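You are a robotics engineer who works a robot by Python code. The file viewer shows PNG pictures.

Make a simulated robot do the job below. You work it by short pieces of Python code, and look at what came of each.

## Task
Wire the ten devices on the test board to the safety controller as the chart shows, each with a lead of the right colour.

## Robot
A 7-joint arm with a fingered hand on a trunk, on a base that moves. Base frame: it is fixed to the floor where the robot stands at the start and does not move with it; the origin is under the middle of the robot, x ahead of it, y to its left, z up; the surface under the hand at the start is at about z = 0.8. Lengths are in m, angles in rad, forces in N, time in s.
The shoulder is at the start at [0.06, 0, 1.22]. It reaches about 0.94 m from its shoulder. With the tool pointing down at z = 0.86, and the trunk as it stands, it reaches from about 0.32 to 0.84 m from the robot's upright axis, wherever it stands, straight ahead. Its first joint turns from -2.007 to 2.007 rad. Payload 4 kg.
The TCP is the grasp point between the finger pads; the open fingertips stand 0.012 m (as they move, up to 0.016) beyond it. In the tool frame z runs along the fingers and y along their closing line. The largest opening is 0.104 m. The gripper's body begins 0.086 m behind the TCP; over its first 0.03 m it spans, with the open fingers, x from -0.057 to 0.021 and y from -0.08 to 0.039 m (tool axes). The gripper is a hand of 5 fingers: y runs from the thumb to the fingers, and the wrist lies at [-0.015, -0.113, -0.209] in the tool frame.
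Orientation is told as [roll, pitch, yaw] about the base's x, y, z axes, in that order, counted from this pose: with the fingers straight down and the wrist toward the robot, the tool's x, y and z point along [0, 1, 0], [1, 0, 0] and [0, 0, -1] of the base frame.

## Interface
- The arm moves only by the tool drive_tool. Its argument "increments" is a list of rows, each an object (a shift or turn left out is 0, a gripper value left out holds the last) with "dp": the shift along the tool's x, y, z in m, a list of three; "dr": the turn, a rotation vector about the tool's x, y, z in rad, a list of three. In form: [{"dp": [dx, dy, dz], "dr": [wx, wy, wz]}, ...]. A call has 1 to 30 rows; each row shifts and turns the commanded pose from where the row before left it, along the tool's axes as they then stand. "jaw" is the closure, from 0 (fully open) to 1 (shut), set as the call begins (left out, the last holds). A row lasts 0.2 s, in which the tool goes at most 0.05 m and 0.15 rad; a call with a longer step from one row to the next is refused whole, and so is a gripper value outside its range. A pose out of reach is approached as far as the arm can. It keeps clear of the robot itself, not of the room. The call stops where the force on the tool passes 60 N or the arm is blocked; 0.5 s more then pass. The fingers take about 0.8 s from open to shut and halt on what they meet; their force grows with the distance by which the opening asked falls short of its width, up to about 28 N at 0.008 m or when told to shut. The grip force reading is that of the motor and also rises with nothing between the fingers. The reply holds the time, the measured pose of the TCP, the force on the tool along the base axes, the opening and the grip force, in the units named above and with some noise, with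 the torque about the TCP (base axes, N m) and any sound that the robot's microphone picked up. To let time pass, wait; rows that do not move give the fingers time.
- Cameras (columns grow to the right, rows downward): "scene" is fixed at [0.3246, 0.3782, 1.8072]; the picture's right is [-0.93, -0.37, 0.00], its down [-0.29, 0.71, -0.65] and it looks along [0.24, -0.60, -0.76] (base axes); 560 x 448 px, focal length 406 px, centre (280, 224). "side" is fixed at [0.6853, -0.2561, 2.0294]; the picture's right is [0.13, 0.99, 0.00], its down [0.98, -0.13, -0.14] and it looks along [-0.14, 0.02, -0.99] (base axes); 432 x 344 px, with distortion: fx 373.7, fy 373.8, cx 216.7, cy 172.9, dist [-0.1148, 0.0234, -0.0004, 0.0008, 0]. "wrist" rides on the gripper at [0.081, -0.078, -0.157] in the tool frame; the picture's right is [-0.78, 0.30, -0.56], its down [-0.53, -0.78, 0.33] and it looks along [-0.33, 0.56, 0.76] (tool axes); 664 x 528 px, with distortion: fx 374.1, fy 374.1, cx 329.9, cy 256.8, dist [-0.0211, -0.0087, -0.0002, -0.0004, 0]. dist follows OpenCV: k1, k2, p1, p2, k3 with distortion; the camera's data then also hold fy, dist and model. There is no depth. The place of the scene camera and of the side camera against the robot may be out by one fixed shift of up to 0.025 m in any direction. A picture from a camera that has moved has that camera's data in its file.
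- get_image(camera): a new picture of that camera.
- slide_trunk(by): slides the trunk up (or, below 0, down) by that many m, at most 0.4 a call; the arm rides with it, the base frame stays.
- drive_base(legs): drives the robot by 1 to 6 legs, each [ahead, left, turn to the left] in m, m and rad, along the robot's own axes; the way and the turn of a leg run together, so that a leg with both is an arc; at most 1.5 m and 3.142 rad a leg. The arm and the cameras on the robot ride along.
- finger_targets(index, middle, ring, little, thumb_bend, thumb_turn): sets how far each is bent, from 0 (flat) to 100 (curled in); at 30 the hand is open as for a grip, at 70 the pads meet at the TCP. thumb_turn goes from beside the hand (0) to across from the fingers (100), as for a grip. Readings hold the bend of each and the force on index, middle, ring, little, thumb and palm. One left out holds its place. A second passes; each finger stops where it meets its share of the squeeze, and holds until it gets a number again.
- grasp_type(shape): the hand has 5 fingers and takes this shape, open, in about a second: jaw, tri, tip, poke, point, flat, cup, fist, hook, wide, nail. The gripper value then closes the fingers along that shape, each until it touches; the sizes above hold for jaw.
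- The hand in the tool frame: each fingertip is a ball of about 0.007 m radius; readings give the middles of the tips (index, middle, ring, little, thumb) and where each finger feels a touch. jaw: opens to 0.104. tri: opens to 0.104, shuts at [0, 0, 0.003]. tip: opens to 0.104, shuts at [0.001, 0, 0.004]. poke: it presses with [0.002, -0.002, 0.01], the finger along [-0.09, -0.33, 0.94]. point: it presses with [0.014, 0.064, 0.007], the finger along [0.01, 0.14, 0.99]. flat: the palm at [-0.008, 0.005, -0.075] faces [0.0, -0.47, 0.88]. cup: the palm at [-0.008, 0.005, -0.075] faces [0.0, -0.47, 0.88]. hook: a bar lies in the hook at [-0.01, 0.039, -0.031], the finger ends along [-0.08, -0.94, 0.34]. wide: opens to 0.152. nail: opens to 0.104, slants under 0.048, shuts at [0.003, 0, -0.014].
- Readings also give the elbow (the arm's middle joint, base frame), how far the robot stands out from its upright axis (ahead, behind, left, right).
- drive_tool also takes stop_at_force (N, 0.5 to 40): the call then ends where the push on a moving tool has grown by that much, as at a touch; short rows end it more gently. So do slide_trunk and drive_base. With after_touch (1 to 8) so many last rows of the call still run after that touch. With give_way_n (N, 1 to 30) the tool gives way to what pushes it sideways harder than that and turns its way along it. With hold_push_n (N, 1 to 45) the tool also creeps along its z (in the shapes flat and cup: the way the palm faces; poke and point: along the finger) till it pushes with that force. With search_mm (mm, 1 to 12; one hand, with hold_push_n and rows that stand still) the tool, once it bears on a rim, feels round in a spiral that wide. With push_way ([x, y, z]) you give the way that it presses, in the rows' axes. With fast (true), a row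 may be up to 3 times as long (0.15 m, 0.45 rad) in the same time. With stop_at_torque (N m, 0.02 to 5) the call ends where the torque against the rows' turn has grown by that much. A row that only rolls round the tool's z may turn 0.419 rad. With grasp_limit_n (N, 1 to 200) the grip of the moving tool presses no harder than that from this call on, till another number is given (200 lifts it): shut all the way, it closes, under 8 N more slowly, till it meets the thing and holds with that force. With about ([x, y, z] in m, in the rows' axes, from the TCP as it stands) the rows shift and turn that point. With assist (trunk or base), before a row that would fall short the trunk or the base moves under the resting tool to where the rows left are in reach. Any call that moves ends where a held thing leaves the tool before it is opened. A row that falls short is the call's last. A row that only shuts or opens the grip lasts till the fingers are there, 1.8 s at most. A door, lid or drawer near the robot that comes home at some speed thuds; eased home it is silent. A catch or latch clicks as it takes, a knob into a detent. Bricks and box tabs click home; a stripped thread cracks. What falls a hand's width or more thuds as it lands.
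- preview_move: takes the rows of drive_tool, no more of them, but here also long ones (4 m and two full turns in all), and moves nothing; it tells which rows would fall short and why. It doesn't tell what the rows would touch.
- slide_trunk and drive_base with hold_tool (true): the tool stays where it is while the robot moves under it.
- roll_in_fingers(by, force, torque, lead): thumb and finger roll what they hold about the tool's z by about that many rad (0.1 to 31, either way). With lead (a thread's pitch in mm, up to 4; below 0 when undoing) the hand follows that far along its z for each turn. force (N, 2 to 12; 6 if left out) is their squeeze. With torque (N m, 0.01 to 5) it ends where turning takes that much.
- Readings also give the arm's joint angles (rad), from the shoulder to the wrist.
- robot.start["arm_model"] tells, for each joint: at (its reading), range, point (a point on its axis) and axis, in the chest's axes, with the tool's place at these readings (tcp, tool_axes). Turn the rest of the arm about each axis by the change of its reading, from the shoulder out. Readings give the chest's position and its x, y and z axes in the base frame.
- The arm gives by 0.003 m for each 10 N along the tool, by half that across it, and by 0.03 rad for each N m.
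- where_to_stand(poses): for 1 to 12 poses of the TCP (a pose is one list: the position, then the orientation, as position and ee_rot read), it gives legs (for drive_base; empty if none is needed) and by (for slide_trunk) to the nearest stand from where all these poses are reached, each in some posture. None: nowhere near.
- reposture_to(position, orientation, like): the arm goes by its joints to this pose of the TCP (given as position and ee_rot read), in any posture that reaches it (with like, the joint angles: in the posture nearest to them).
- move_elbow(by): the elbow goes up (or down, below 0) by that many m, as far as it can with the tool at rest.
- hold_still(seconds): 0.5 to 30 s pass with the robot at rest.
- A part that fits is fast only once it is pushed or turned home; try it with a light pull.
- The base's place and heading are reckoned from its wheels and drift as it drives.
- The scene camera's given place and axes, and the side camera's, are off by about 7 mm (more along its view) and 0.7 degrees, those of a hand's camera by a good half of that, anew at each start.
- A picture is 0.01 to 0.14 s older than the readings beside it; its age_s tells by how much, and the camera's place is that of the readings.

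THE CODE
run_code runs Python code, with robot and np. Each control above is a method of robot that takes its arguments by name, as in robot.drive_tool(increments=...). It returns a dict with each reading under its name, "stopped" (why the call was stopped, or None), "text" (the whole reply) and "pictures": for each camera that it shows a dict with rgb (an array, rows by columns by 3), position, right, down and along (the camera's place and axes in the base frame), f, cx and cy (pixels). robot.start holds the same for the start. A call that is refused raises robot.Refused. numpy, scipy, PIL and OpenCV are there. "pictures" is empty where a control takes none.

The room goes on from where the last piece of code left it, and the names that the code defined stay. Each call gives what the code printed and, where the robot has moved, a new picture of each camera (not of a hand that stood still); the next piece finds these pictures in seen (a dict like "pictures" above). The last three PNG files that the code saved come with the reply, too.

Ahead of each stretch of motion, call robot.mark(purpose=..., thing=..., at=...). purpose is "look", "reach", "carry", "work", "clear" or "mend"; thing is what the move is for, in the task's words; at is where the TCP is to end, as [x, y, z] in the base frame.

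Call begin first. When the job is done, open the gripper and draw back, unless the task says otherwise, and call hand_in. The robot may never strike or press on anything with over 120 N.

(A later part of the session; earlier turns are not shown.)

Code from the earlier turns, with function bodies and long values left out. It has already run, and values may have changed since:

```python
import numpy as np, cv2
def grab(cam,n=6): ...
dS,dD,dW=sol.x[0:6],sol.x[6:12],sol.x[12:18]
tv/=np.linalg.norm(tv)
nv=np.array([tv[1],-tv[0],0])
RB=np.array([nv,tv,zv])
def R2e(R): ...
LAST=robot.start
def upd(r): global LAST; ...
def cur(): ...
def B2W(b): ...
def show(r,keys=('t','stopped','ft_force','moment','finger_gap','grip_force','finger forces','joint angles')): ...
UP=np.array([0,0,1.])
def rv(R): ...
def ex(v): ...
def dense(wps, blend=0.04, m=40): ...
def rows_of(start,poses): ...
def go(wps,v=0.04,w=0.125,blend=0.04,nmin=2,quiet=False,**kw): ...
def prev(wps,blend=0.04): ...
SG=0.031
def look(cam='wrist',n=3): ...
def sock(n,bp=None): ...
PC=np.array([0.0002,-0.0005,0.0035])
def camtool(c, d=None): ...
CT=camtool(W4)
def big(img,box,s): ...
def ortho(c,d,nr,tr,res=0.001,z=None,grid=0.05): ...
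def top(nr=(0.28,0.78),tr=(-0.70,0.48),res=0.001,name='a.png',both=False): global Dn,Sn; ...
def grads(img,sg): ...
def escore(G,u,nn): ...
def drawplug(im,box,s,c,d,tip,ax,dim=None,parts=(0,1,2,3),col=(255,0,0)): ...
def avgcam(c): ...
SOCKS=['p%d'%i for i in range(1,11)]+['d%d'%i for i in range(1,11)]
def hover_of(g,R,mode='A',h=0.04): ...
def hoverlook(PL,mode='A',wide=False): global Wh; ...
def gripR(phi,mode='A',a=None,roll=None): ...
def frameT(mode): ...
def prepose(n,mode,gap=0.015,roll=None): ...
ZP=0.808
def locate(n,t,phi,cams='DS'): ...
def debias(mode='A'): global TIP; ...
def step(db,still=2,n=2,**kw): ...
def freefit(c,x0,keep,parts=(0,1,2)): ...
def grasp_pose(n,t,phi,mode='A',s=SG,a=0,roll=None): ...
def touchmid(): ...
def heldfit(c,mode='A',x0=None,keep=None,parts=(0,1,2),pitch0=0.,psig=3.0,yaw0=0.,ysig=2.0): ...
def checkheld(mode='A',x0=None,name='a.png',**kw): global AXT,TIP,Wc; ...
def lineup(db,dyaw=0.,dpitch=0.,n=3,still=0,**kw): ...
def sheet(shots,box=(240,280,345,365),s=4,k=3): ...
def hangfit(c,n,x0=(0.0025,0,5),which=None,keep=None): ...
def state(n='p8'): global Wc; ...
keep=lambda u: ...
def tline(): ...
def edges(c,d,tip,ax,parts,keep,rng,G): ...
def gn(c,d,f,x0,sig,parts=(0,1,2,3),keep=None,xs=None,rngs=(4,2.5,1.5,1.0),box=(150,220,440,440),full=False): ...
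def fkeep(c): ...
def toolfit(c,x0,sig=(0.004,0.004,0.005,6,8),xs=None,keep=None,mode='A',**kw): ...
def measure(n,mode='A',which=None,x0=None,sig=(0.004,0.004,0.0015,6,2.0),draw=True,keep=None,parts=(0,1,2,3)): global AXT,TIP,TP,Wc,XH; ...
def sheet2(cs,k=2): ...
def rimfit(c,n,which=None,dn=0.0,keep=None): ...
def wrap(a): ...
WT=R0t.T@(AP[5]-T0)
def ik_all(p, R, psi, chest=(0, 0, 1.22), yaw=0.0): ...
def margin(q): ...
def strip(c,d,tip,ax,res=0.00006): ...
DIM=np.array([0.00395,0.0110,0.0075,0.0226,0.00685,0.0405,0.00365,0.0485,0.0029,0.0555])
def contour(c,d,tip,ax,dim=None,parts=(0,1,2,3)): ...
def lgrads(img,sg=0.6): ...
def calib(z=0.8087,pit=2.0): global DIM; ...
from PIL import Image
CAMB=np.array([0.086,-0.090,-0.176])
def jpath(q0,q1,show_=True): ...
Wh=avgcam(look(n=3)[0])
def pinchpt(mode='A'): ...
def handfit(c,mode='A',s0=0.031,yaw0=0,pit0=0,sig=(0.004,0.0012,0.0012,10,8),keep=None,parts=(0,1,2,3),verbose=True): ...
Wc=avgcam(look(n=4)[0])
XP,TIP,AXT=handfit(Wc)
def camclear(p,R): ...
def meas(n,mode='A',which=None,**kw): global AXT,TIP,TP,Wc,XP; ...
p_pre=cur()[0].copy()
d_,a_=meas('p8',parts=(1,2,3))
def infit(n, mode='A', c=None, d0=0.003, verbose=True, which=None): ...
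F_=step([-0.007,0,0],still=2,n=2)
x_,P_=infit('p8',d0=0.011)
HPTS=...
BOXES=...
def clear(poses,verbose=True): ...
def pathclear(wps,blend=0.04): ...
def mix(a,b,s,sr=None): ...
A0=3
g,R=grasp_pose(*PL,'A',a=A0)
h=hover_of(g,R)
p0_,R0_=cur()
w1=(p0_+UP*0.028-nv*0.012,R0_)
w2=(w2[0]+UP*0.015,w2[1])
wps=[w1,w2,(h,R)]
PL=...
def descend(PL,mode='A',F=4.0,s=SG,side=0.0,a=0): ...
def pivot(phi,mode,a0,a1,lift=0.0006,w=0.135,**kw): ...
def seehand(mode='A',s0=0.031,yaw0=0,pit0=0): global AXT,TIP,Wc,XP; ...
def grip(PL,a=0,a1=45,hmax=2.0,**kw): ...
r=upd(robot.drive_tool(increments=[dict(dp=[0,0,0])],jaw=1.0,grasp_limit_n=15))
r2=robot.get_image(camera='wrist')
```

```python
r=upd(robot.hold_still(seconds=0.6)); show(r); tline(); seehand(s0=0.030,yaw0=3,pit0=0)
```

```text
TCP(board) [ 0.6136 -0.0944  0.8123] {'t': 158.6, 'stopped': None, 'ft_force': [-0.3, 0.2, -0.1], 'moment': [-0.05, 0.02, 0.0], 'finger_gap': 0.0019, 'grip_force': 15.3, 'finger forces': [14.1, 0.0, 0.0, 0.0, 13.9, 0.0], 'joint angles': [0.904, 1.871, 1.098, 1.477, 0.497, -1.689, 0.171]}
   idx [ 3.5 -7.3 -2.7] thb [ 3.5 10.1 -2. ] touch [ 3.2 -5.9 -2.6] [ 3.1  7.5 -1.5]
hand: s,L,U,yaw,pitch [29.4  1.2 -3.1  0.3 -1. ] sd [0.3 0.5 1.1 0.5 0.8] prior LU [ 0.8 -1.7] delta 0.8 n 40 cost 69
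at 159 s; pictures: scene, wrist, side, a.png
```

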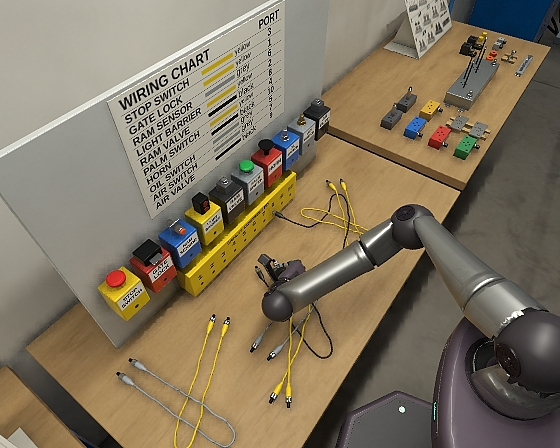

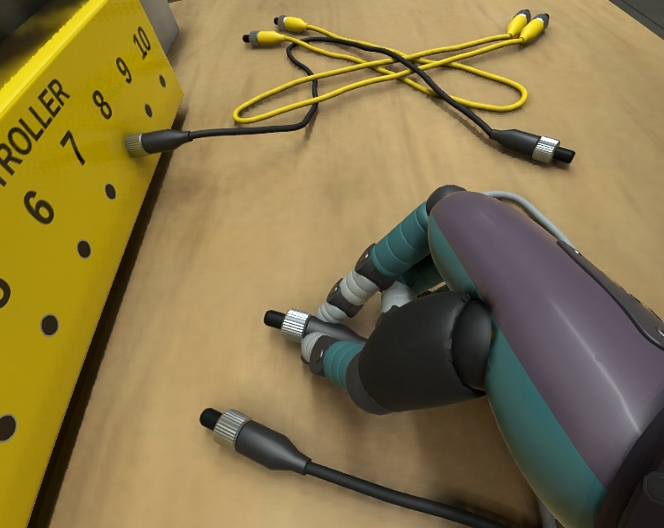

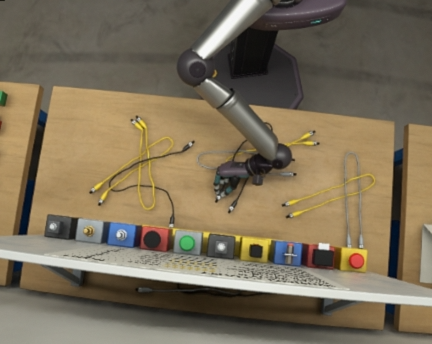

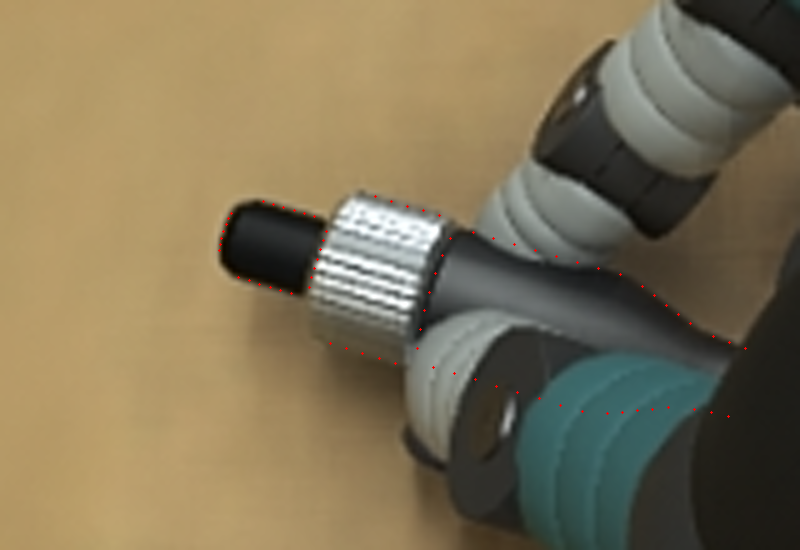

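```python
def carry(n,label,mids=(),gap=0.008,lift=0.02,v=0.03,w=0.11,blend=0.025,which=None):
    global d_,a_
    pp,Rp=prepose(n,'A',gap); p0,R0=cur(); wps=[(p0+UP*lift,R0@ex(rv(R0.T@Rp)*0.03))]
    for b,s in mids: wps.append((B2W(b),R0@ex(rv(R0.T@Rp)*s)))
    wps+=[(pp-0.014*nv+UP*0.004,Rp),(pp,Rp)]
    c1=pathclear(wps,blend); c2=clear([(pp+(gap+0.011)*nv,Rp)])
    if c1<0.003 or c2<-0.001: print('too close, not moved'); return None
    robot.mark(purpose='carry',thing=label,at=[float(x) for x in pp])
    r=go(wps,v=v,w=w,blend=blend); tline()
    if r['stopped'] or touchmid() is None: print('LOST or stopped'); return None
    d_,a_=meas(n,which=which); return r
r=carry('p9','second black lead, first plug, to port 9',mids=[((0.635,-0.17,0.875),0.5),((0.655,-0.265,0.872),0.95)])
```

```text
clearance [(('little', 'table'), 6), (('index', 'table'), 33), (('thumb', 'table'), 33)]
clearance [(('index', 'controller'), 29), (('thumb', 'controller'), 33), (('cam', 'devices'), 35)]
rows 11 err mm [-2.1  1.  -0.6] deg 0.29
TCP(board) [ 0.697  -0.2798  0.8484] {'t': 161.3, 'stopped': None, 'ft_force': [0.3, 0.3, 0.5], 'moment': [-0.02, -0.02, -0.01], 'finger_gap': 0.0025, 'grip_force': 15.0, 'finger forces': [14.1, 0.1, 0.0, 0.0, 14.2, 0.0], 'joint angles': [1.152, 1.648, 1.07, 1.218, 0.7, -1.007, -0.525]}
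   idx [ 4.4 -6.7 -1.9] thb [ 3.6 11.3 -1.5] touch [ 4.  -5.9 -1.7] [ 2.6  8.3 -2.1]
pnp ['p7', 'p8', 'p10', 'd7'] shift mm [ 0.4 -0.3  0. ] mrad [-1.7  1.5 -0.8] max res 22.4
hand: s,L,U,yaw,pitch [28.9  2.1 -2.7  4.7  2.8] sd [0.2 0.4 0.8 0.5 1. ] prior LU [ 1.2 -2.2] delta -0.6 n 46 cost 59
socket - tip [ 9.1 -3.7 -2.3] yaw/pitch [4.2 3.8] cam clear 0.048
at 162 s; pictures: scene, wrist, side, a.png
```

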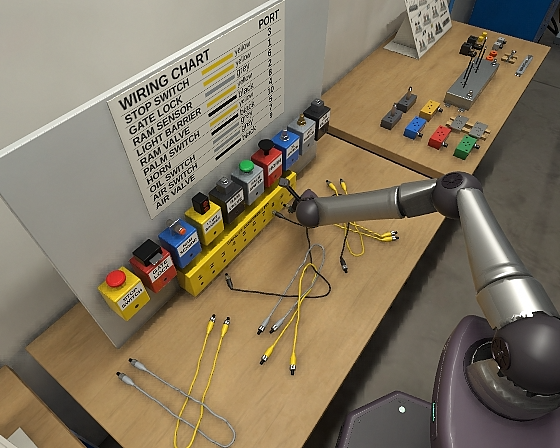

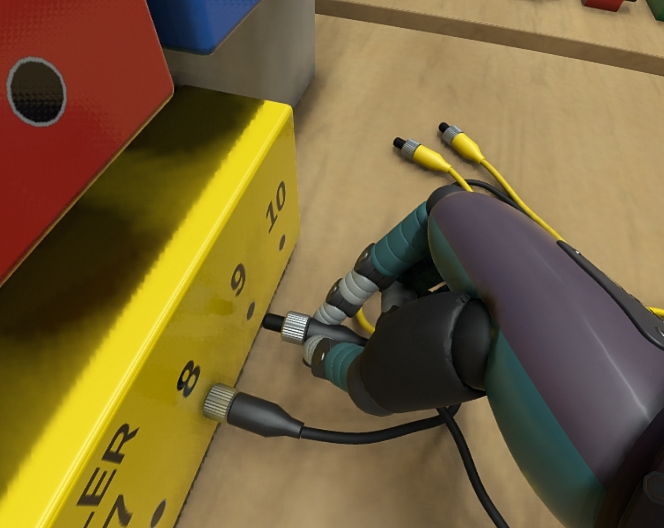

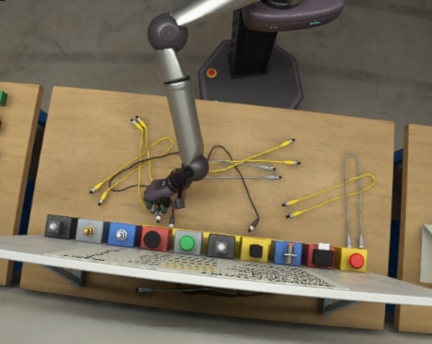

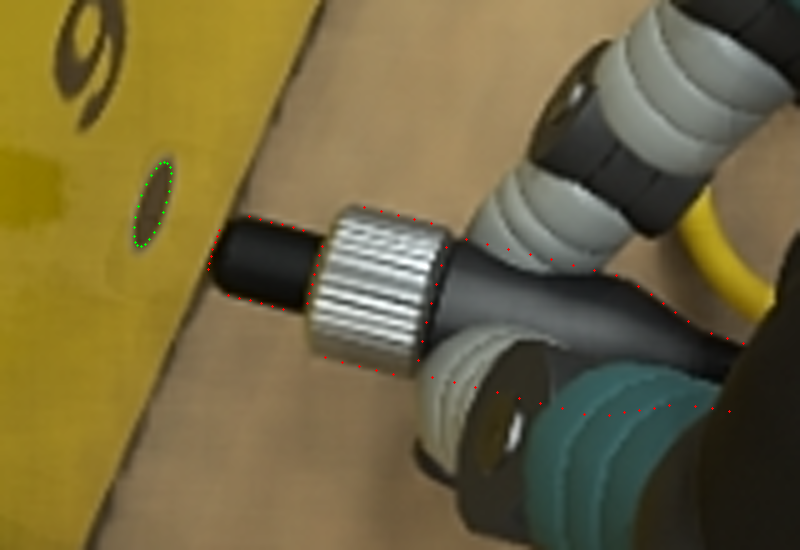

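```python
USED={'p8'}
def free_socks(n,incl=False): return [k for k in SOCKS if k not in USED and (incl or k!=n)]
def lineup_to(n,gap=0.0028,maxpitch=None):
    global d_,a_
    p,R=TP; left=d_[0]+0.011; room=camclear(p,R)+0.004-left-0.003 if n[0]=='p' else 1.0
    dyaw=-a_[0]; room+=0.09*np.radians(dyaw); dp=-a_[1]
    if dp<0: dp=-min(-dp,max(0,np.degrees(room/0.195)))
    if room<0: dp=max(dp,np.degrees(-room/0.195))
    print('dyaw %.1f dpitch %.1f'%(dyaw,dp))
    r=lineup([d_[0]-gap,d_[1],d_[2]],dyaw=dyaw,dpitch=dp,n=2 if max(abs(dyaw),abs(dp))<6 else 3); tline()
    d_,a_=meas(n,which=free_socks(n)); return r
def enter(n):
    global p_pre,x_,P_,F_
    p_pre,R=cur(); p_pre=p_pre.copy(); g=max(d_[0],0.001)
    rows=[dict(dp=list(R.T@B2W([g*0.4,d_[1],d_[2]])))]+[dict(dp=list(R.T@B2W([(g*0.6+0.0036)/3,0,0])))]*3
    r=upd(robot.drive_tool(increments=rows,stop_at_force=6)); F_=RB@np.array(r['ft_force'])
    print('entered: adv',(RB@(cur()[0]-p_pre)*1e3).round(1),'F',F_.round(1),r['stopped']); tline()
    x_,P_=infit(n,which=free_socks(n)); return r
d_,a_=meas('p9',which=free_socks('p9',True))
robot.mark(purpose='work',thing='second black lead, first plug, into port 9',at=[float(x) for x in cur()[0]+B2W(d_+[0.011,0,0])])
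lineup_to('p9')
if np.abs(d_[1:]).max()<0.002 and np.abs(a_).max()<4: enter('p9')
```

```text
pnp ['p7', 'p9', 'p10', 'd7'] shift mm [ 0.5 -0.2  0. ] mrad [-1.9  0.  -0.9] max res 0.3
hand: s,L,U,yaw,pitch [29.3  1.9 -2.8  4.7 10.8] sd [0.2 0.4 0.9 0.4 0.7] prior LU [ 1.2 -2.2] delta -0.6 n 47 cost 51
socket - tip [ 9.1 -3.5 -6.3] yaw/pitch [ 4.1 11.8] cam clear 0.049
dyaw -4.1 dpitch -6.8
   idx [ 4.4 -6.7 -1.9] thb [ 3.6 11.3 -1.5] touch [ 4.4 -6.2 -2.4] [ 2.1  8.8 -1.9]
pnp ['p10', 'd7'] shift mm [0.1 0.4 0.2] mrad [-0.3  0.8 -0.4] max res 0.1
hand: s,L,U,yaw,pitch [29.2  2.2 -2.5  0.4  3.6] sd [0.2 0.4 0.8 0.4 0.7] prior LU [ 1.3 -2.6] delta -1.2 n 46 cost 52
socket - tip [2.7 2.2 3.2] yaw/pitch [-3.9 -2. ] cam clear 0.014
at 166 s; pictures: scene, wrist, side, a.png
```

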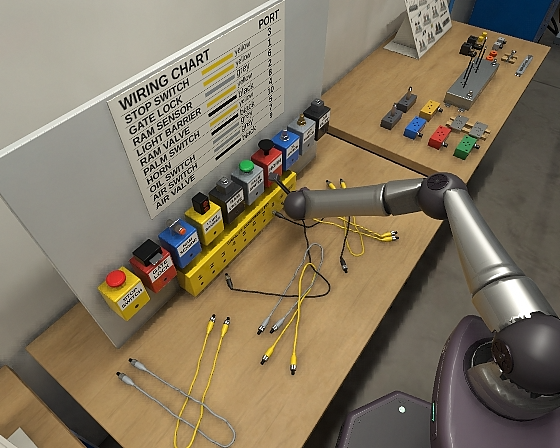

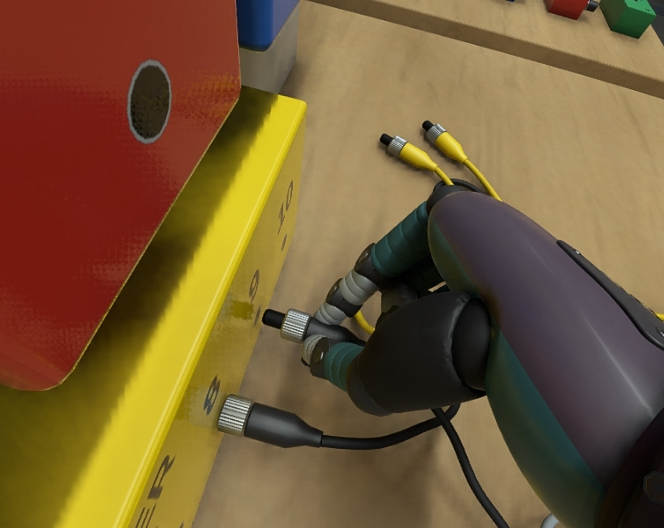

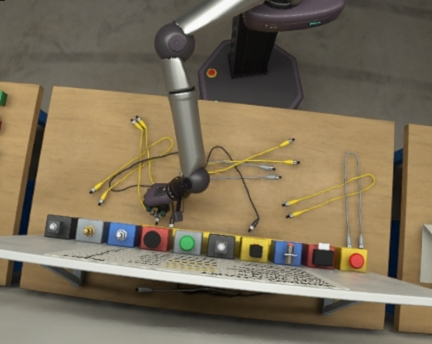

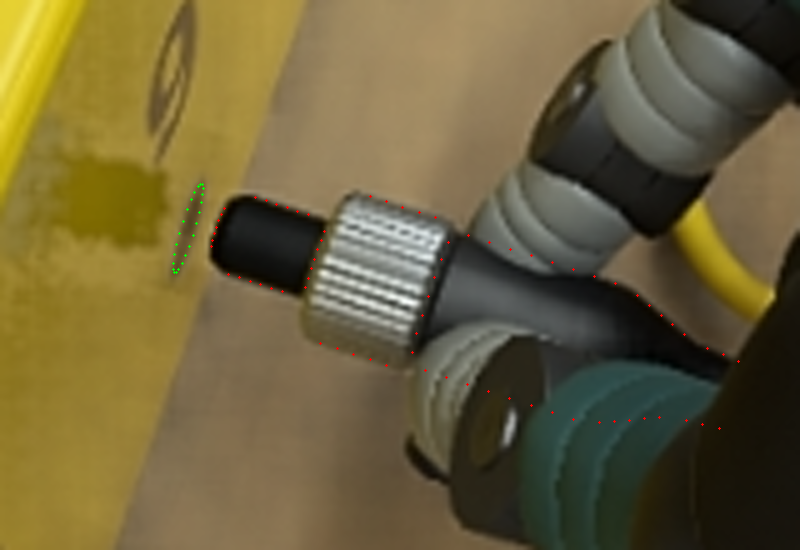

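```python
def handfit(c,mode='A',s0=0.031,yaw0=0,pit0=0,sig=(0.004,0.001,0.001,1.2,8),keep=None,parts=(0,1,2,3),verbose=True):
    Mm=np.array(frameT(mode)); pp,dl=pinchpt(mode); ft=np.array(LAST['fingertips'])@Mm.T
    yawf=2.9*(ft[0,0]-ft[4,0])*1e3+0.7
    def f(x):
        ax=np.array([1,np.tan(np.radians(x[3])),np.tan(np.radians(x[4]))]); ax/=np.linalg.norm(ax)
        return Mm.T@(np.array([pp[0],x[1],x[2]])+x[0]*ax),Mm.T@ax,DIM
    x0=np.array([s0,pp[1],pp[2],yawf,pit0]); kp=keep or fkeep(c); ct=camtool(c); G=grads(c['rgb'],1.2); cand=[]
    for s in np.arange(s0-0.005,s0+0.0051,0.001):
        for ya in (yawf-2,yawf,yawf+2):
            for pi in np.arange(-21,22,3):
                x=np.array([s,pp[1],pp[2],ya,pi]); u,nn,l=contour(ct,dW,*f(x),parts); cand.append(((escore(G,u,nn)*kp(u)).mean(),tuple(x)))
    cand.sort(reverse=True); out=[]
    for sc,xs in cand[:8]:
        x,sd,cost,st=gn(ct,dW,f,x0,sig,keep=kp,xs=np.array(xs),full=True,rngs=(2.5,1.5,1.0),parts=parts); out.append((cost+1.5*(60-sum(v[1] for v in st.values())),x,sd,st))
    cost,x,sd,st=min(out,key=lambda o:o[0]); good=[o[1] for o in out if o[0]<cost+6]; x=np.mean(good,0)
    if verbose: print('hand: s,L,U,yaw,pitch',(x*[1e3,1e3,1e3,1,1]).round(1),'spread',(np.std(good,0)*[1e3,1e3,1e3,1,1]).round(1),len(good),'prior LU',(pp[1:]*1e3).round(1),'yaw %.1f'%yawf,'delta',None if dl is None else round(dl*1e3,1),'cost %.0f'%cost)
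    return x,f(x)[0],f(x)[1]
d_,a_=meas('p9',which=free_socks('p9',True))
d_,a_=meas('p9',which=free_socks('p9',True))
```

```text
pnp ['p9', 'p10', 'd7'] shift mm [ 0.4 -0.6 -0.8] mrad [ 1.4  5.4 -1.2] max res 1.8
hand: s,L,U,yaw,pitch [29.3  1.9 -3.1  3.2  9.9] spread [0.1 0.1 0.2 0.7 1.8] 8 prior LU [ 1.3 -2.6] yaw 3.2 delta -1.2 cost 36
socket - tip [2.5 2.2 1.7] yaw/pitch [-1.3  4.1] cam clear 0.013
pnp ['p9', 'p10', 'd7'] shift mm [ 0.4 -0.6 -0.8] mrad [ 1.3  5.4 -1.2] max res 1.8
hand: s,L,U,yaw,pitch [29.3  1.9 -3.2  2.9  9.3] spread [0.1 0.1 0.2 0.8 1.9] 8 prior LU [ 1.3 -2.6] yaw 3.2 delta -1.2 cost 36
socket - tip [2.5 2.3 2.1] yaw/pitch [-1.6  3.4] cam clear 0.013
at 168 s; pictures: a.png
```

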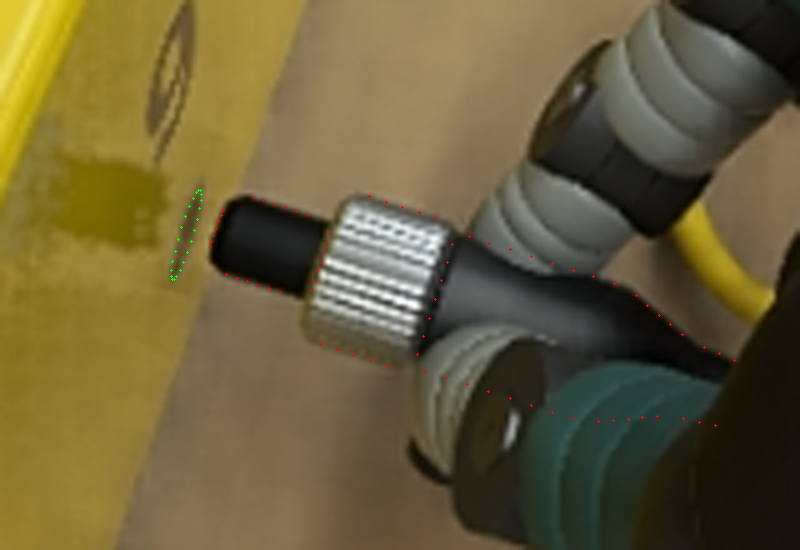

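```python
d_=np.array([0.0026,0.0015,0.0012]); r=enter('p9')
```

```text
entered: adv [4.3 1.2 0.8] F [-1.4  1.1  0.2] None
   idx [ 4.4 -6.7 -1.9] thb [ 0.9 11.  -2.5] touch [ 4.1 -6.3 -2.5] [ 1.2  8.9 -2.3]
pnp ['p10', 'd7'] shift mm [ 0.9  0.8 -0.2] mrad [0.2 0.5 0.1] max res 0.1
pinch-socket [-27.4   0.5  -1.2] -> yaw/pitch -1.1 2.4 | fit depth,yaw,pitch,t,z [ 1.9 -2.5  4.   0.1 -0. ] sd [0.2 0.7 1.3 0.2 0.4] cost 38 delta -0.5 cam clear 0.008
at 170 s; pictures: scene, wrist, side, a.png
```

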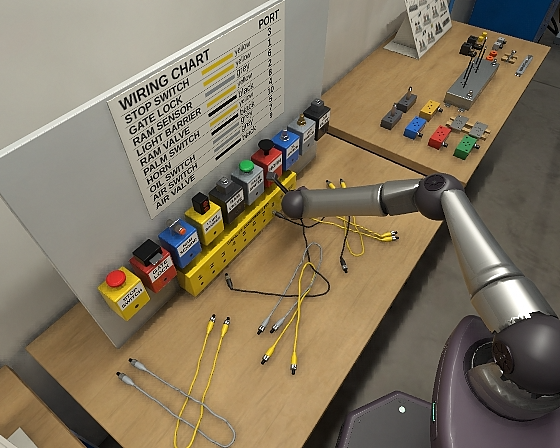

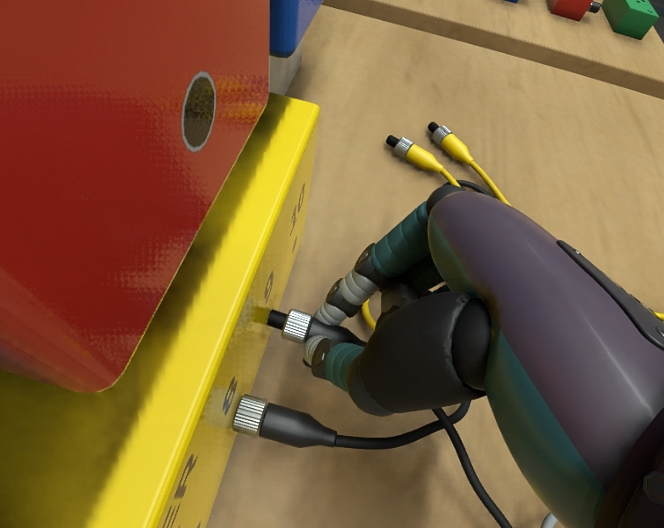

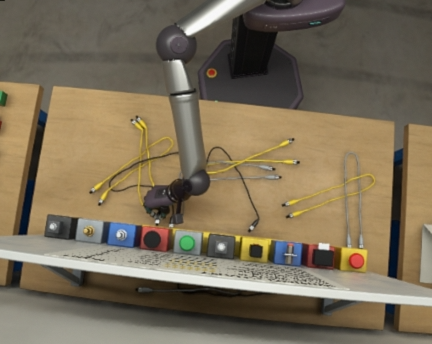

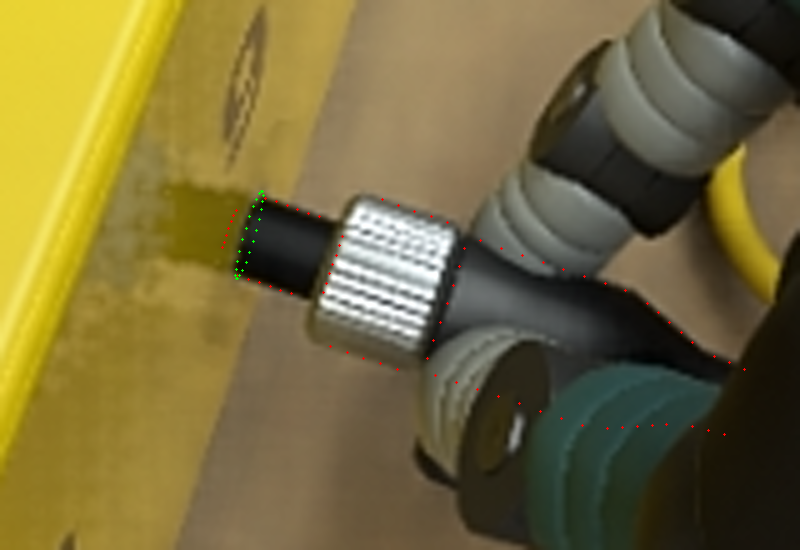

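```python
def push(n,dt=None,dz=None,dist=0.0135,tilt=0.0,mode='A'):
    global F_
    if dt is None: dt=-0.5*(P_[1]-0.028*np.radians(x_[1]))
    if dz is None: dz=-0.5*(P_[2]-0.028*np.radians(x_[2]))+0.0002
    p,R=cur(); Mm=np.array(frameT(mode)); pc=Mm.T@pinchpt(mode)[0]; P0=p+R@pc; ps=[]
    for s,l in zip((0.11,0.26,0.46,0.66,0.85,1.0),(0.45,0.85,1,1,1,1)):
        S=ex(-tv*np.radians(tilt*l))@R; ps.append((P0+B2W([dist*s,dt*l,dz*l])-S@pc,S))
    r=upd(robot.drive_tool(increments=rows_of((p,R),ps),stop_at_force=20)); F_=RB@np.array(r['ft_force'])
    print('push dt %.1f dz %.1f'%(dt*1e3,dz*1e3),'adv',(RB@(cur()[0]-p)*1e3).round(1),'F',F_.round(1),'grip',r['grip_force'],r['stopped'],'HEARD',r.get('heard')); tline()
    return r
r=push('p9',tilt=1.5)
x_,P_=infit('p9',d0=0.010,which=free_socks('p9'))
```

```text
push dt -0.9 dz 1.7 adv [13.3 -2.3  0.5] F [-9.4 -1.1  0.8] grip 14.8 None HEARD snap
   idx [ 2.7 -7.2 -2.8] thb [-0.9 10.1 -3.3] touch [ 3.6 -5.9 -2.4] [-0.7  8.9 -3.5]
pnp ['d7'] shift mm [ 0.3  0.2 -0.1] mrad [-0.2  0.3 -0.1] max res 0.0
pinch-socket [-17.4  -1.8  -0.5] -> yaw/pitch 5.9 1.7 | fit depth,yaw,pitch,t,z [-0.1  3.9  1.2  0.2 -0.1] sd [0.2 1.3 2.8 0.2 0.4] cost 63 delta 0.3 cam clear -0.000
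at 172 s; pictures: scene, wrist, side, a.png
```

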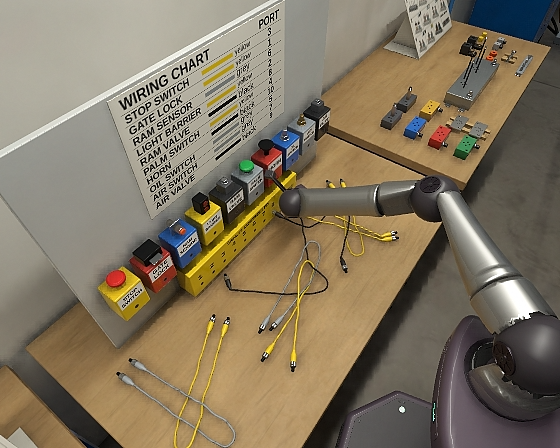

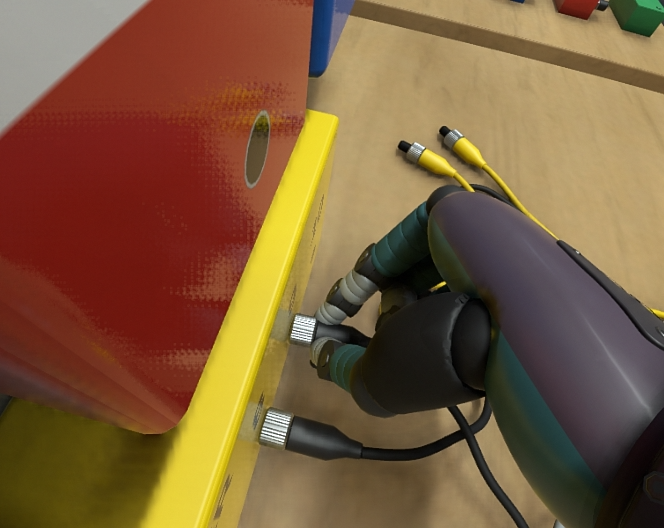

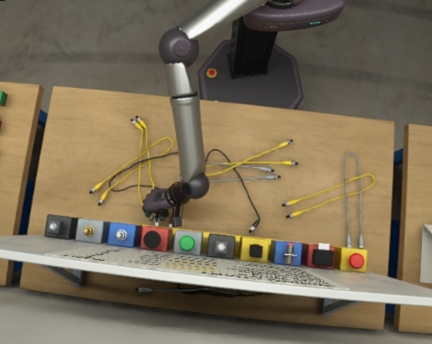

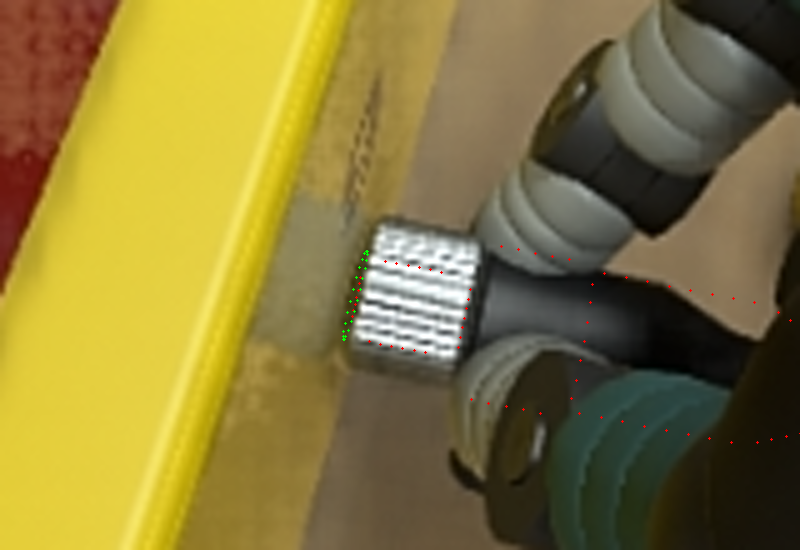

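```python
USED.add('p9'); top(both=True)
```

```text
at 172 s; pictures: a.png
```

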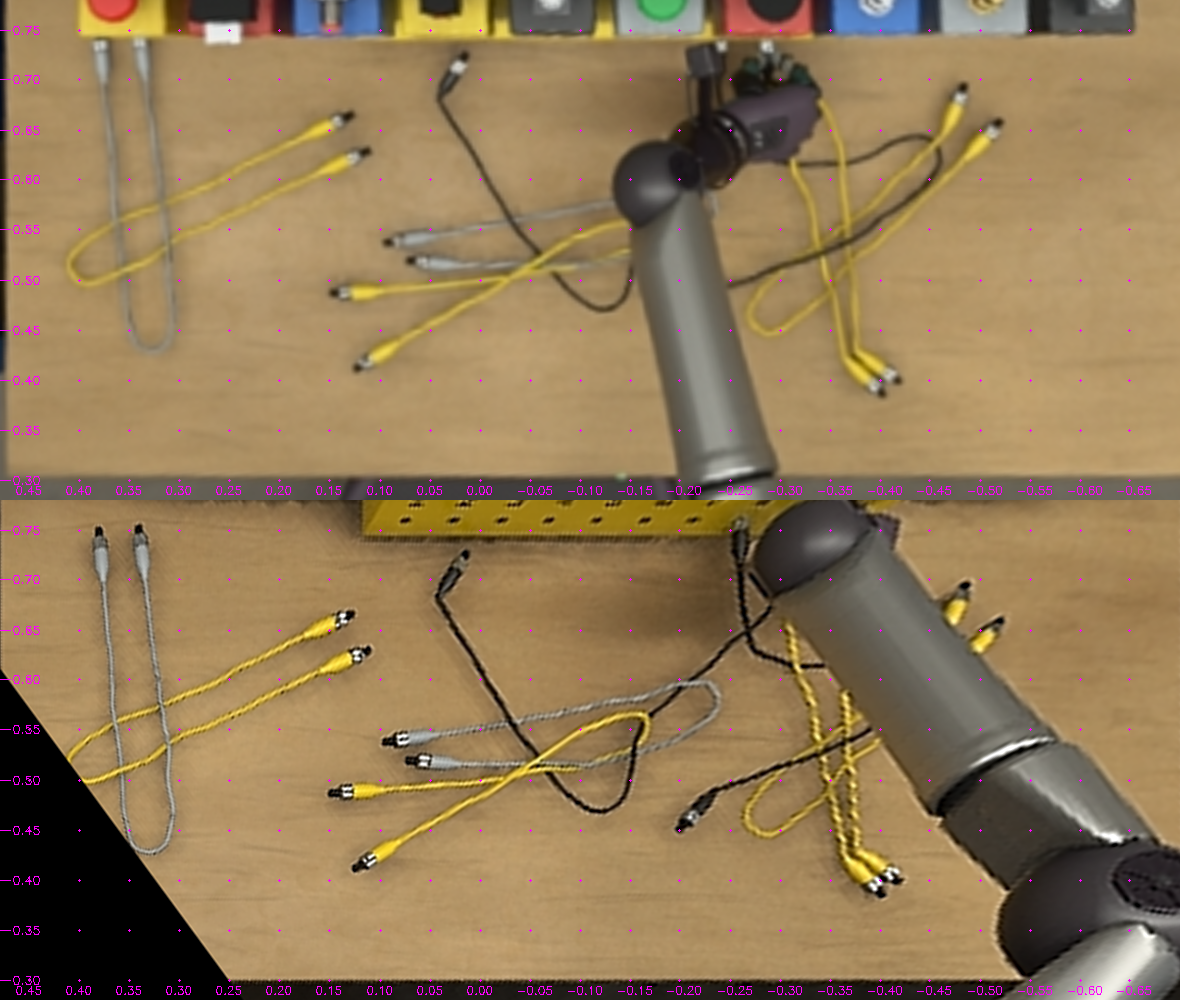

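```python
Sn=grab('scene',14); Dn=grab('side',10)
im1=ortho(Sn,dS,(0.40,0.64),(-0.27,0.17),0.0004); im2=ortho(Dn,dD,(0.40,0.64),(-0.27,0.17),0.0004)
Image.fromarray(np.vstack([im1,im2])).save('a.png')
```

```text
at 172 s; pictures: a.png
```

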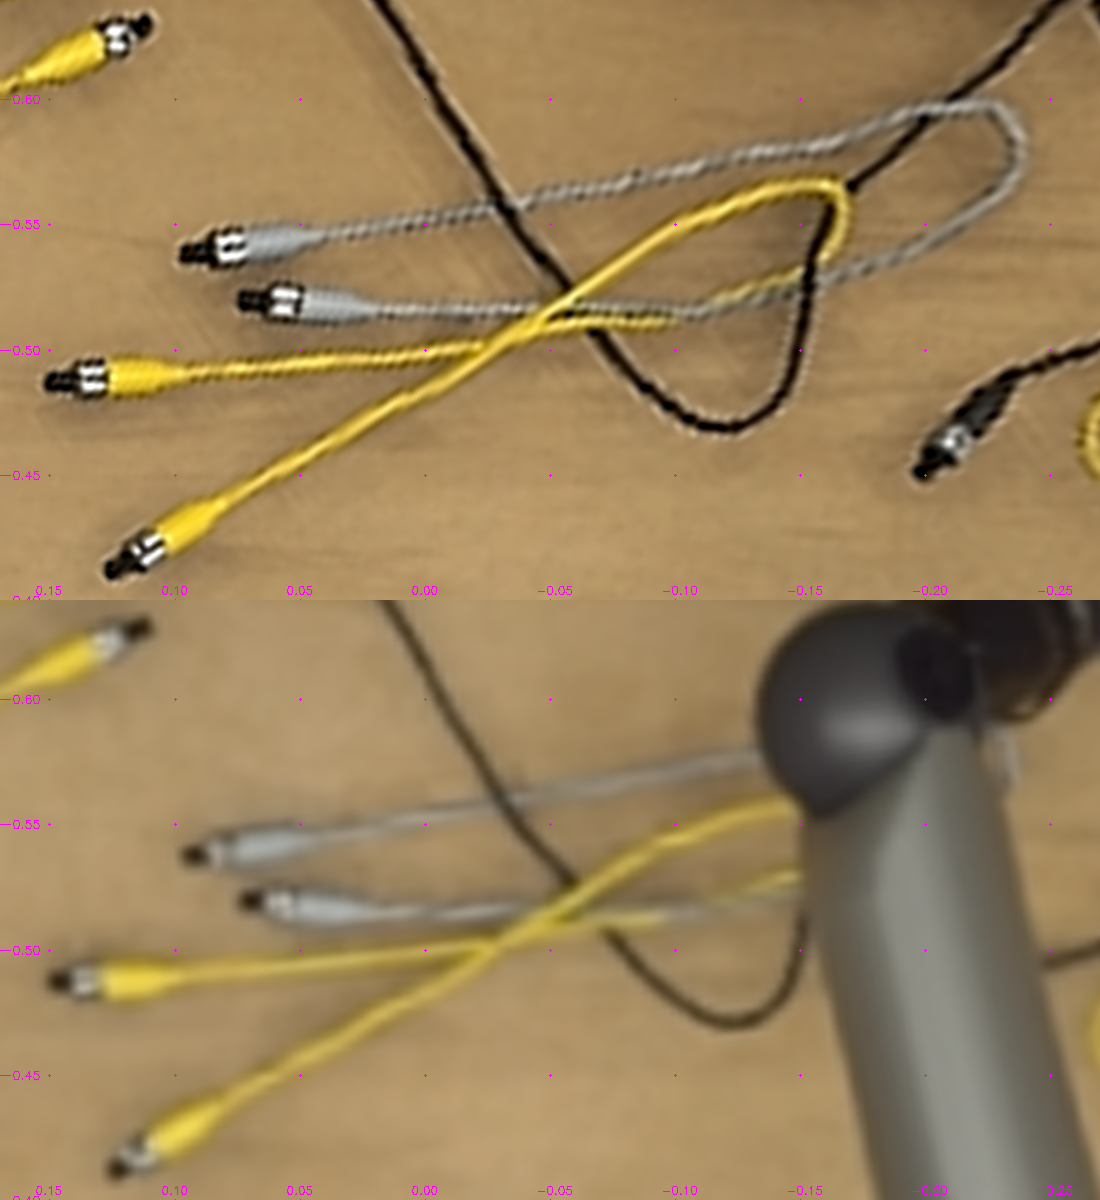

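```python
def release_wps(back=0.012,up=0.028):
    p,R=cur(); return [(p+UP*up-nv*back,R)]
def release(label,unload=0.005):
    p,R=cur(); robot.mark(purpose='clear',thing=label,at=[float(x) for x in p+UP*0.028-nv*0.012])
    r=upd(robot.drive_tool(increments=[dict(dp=list(R.T@(-nv*unload)))]))
    r=upd(robot.drive_tool(increments=[dict(dp=[0,0,0])],jaw=0.78)); return r
def postures(p,R,psis=(0.3,0.7,1.1,1.4)):
    for psi in psis:
        s=ik_all(p,R,psi); print('  psi',psi,[(q.round(2).tolist(),round(margin(q),2)) for q,E in s if q[5]<0.3])
PL=locate(0.411,0.127,120); A0=0
g,R=grasp_pose(*PL,'A',a=A0); h=hover_of(g,R); postures(g,R); postures(*grasp_pose(*PL,'A',a=45))
p0_,R0_=cur(); w1=release_wps()[0]
w2=(B2W([0.60,-0.17,0.905]),gripR(30,'A',22)); w3=(B2W([0.46,0.04,0.89]),gripR(100,'A',5))
wps=[w1,w2,w3,(h,R)]; pathclear(wps); r=prev(wps)
```

```text
D [  0.41     0.1269 121.7798] 0.84
S [  0.4109   0.1271 122.3864] 1.27
  psi 0.3 [([0.48, 1.16, 0.27, 2.11, -0.29, -0.62, -0.46], np.float64(0.55))]
  psi 0.7 [([0.81, 1.31, 0.58, 2.11, 0.03, -0.57, -1.09], np.float64(0.55))]
  psi 1.1 [([1.08, 1.53, 0.82, 2.11, 0.34, -0.63, -1.69], np.float64(0.55))]
  psi 1.4 [([1.25, 1.73, 0.96, 2.11, 0.48, -0.74, -2.07], np.float64(0.55))]
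  psi 0.3 [([0.77, 1.38, 0.25, 1.69, -1.93, -0.75, 1.23], np.float64(0.93))]
  psi 0.7 [([1.05, 1.49, 0.55, 1.69, -2.44, -0.51, 1.53], np.float64(0.42))]
  psi 1.1 [([1.28, 1.68, 0.82, 1.69, 2.99, -0.42, 2.18], np.float64(-0.13))]
  psi 1.4 [([1.42, 1.86, 0.99, 1.69, 2.39, -0.52, 2.63], np.float64(0.38))]
clearance [(('cam', 'devices'), 6), (('thumb', 'controller'), 22), (('index', 'controller'), 25)]
21 every row is in reach
fingertips at the last pose, as now bent (base frame): [[0.435, -0.006, 0.847], [0.431, -0.018, 0.909], [0.434, -0.034, 0.916], [0.436, -0.046, 0.921], [0.421, -0.015, 0.849]]
at 172 s; pictures: scene, wrist, side
```

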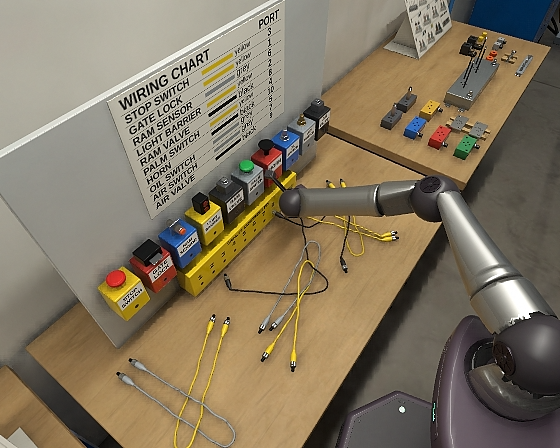

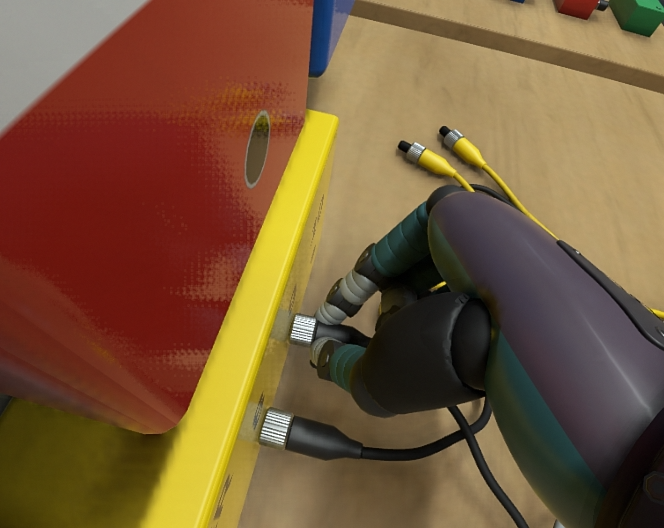

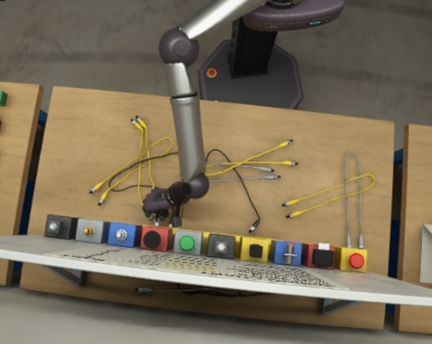

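```python
def prevw(wps):
    r=robot.preview_move(increments=rows_of(cur(),wps)); print(r['text'].split('fingertips')[0]); return r
gp=grasp_pose(*PL,'A',a=45); ins=(sock('p4')-0.04*nv,gripR(0,'A',33))
r=prevw(wps+[(g,R),grasp_pose(*PL,'A',a=22),gp,(gp[0]+UP*0.03,gp[1]),mix((gp[0]+UP*0.03,gp[1]),ins,0.5),ins]); print([k for k in r])
```

```text
every row is in reach

['stopped', 'text', 'every row is in reach', 'fingertips at the last pose, as now bent (base frame)', 'pictures']
at 172 s; pictures: scene, wrist, side
```

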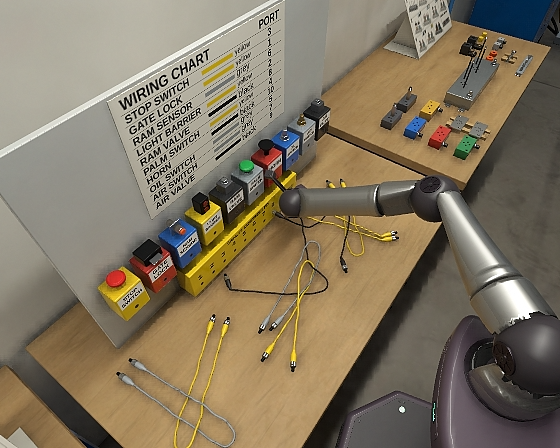

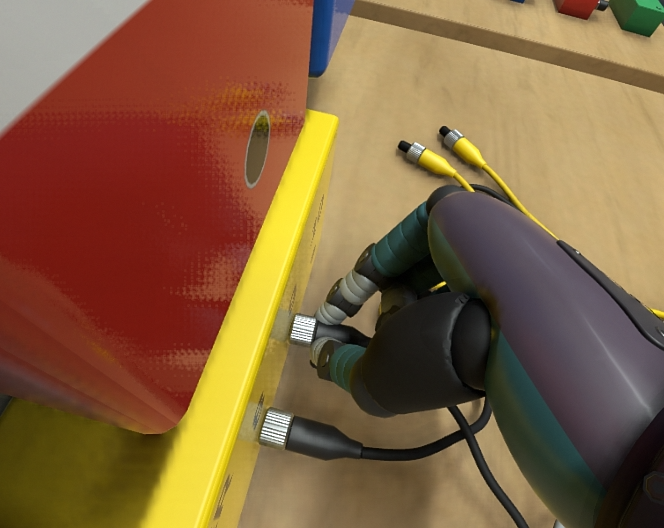

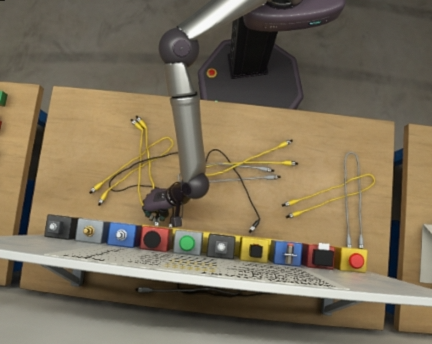

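```python
release('second black lead, first plug')
robot.mark(purpose='reach',thing='yellow lead, first plug',at=[float(x) for x in g])
wps[0]=release_wps()[0]
r=go(wps,v=0.04,w=0.135,blend=0.03,jaw=0.76)
PL=hoverlook(PL,'A')
```

```text
rows 20 err mm [-2.7 -0.2 -0.4] deg 0.32
TCP(board) [0.4163 0.0954 0.8512] {'t': 179.3, 'stopped': None, 'ft_force': [0.1, 1.3, -0.2], 'moment': [-0.02, 0.02, 0.0], 'finger_gap': 0.0244, 'grip_force': 0.0, 'finger forces': [0.0, 0.1, 0.0, 0.0, 0.0, 0.0], 'joint angles': [1.037, 1.318, 0.791, 2.215, 0.318, -0.588, -1.503]}
plug [  0.412    0.1275 122.1519] score 1.03 shift [1.5 0.5 0.1]
at 179 s; pictures: scene, wrist, side, a.png
```

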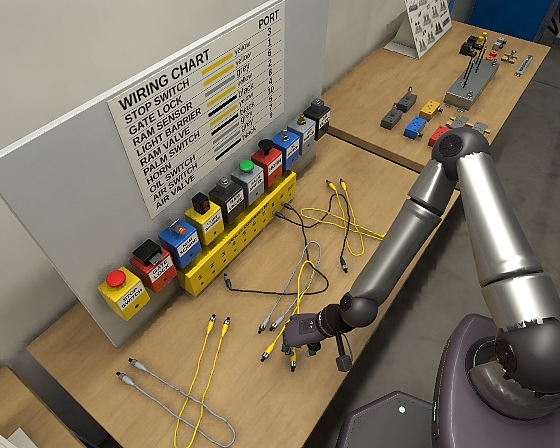

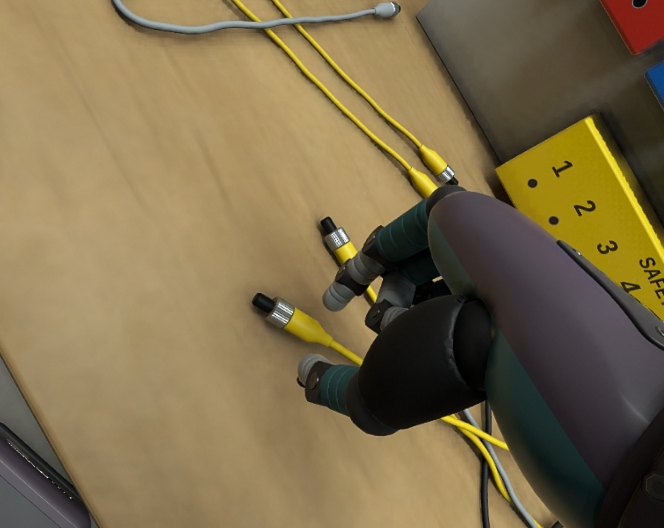

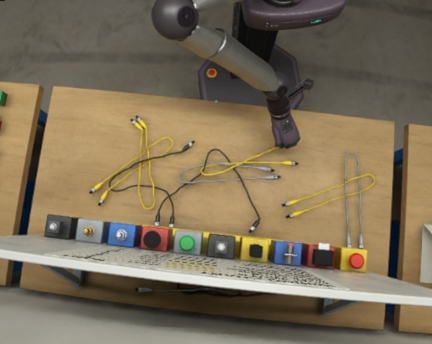

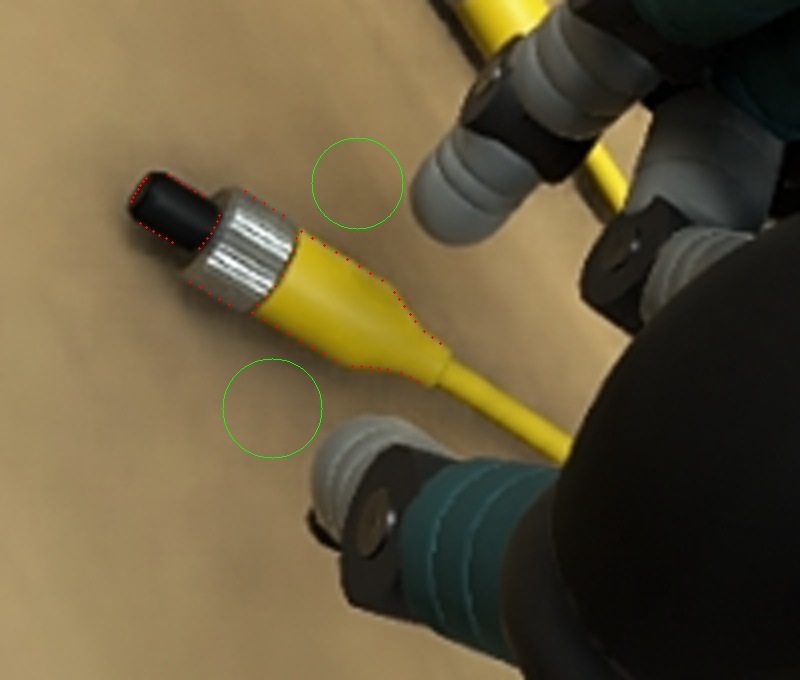

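```python
def grip(PL,a=0,a1=45,hmax=2.0,F=5,**kw):
    hh=descend(PL,'A',a=a,F=F,**kw)
    if hh is None or hh>hmax: print('no grip made'); return False
    r=upd(robot.drive_tool(increments=[dict(dp=[0,0,0])],jaw=1.0,grasp_limit_n=5)); tline(); print('gap',r['finger_gap'])
    if touchmid() is None or r['finger_gap']<0.003: show(r); print('no plug between the tips'); return False
    r=pivot(PL[2],'A',a,a1,lift=0.0002); tline()
    if r['stopped']: return False
    r=upd(robot.drive_tool(increments=[dict(dp=[0,0,0])]*2,jaw=1.0,grasp_limit_n=15)); print('gap',r['finger_gap'],'grip',r['grip_force'],r['finger forces']); tline()
    seehand(); return r['grip_force']>13
ok=grip(PL,0)
```

```text
pinch above axis mm 0.1 stopped [0.4, 0.4, -0.2] [0.0, 0.1, 0.1, 0.1, 0.0, 0.0] [0.988, 1.428, 0.749, 2.112, 0.253, -0.597, -1.489]
   idx [  3.4 -11.4  -2.2] thb [ 1.5 14.8 -3.1] touch [ 4.1 -6.4 -4.5] [ 2.2  8.3 -3.4]
gap 0.0084
TCP(board) [0.4316 0.0981 0.8117] {'t': 185.3, 'stopped': None, 'ft_force': [1.7, -0.3, 1.4], 'moment': [-0.03, 0.0, 0.01], 'finger_gap': 0.0076, 'grip_force': 4.8, 'finger forces': [5.8, 0.1, 0.1, 0.0, 5.2, 0.0], 'joint angles': [1.159, 1.564, 0.682, 1.696, 0.346, 0.438, -1.344]}
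   idx [  3.3 -11.2  -3.4] thb [ 1.5 14.8 -3.1] touch [ 2.6 -7.  -3.9] [ 2.6  8.2 -1.9]
gap 0.0075 grip 15.1 [13.5, 0.0, 0.1, 0.0, 15.3, 0.0]
   idx [  6.8 -10.7  -1.5] thb [ 1.1 12.5 -1.7] touch [ 5.5 -5.9 -0.8] [ 3.2  8.6 -3.4]
hand: s,L,U,yaw,pitch [30.5  1.3 -1.8 20.5  2.5] spread [0.  0.  0.1 0.1 0.1] 8 prior LU [ 1.4 -2.6] yaw 17.4 delta -1.3 cost 25
at 187 s; pictures: scene, wrist, side, a.png
```

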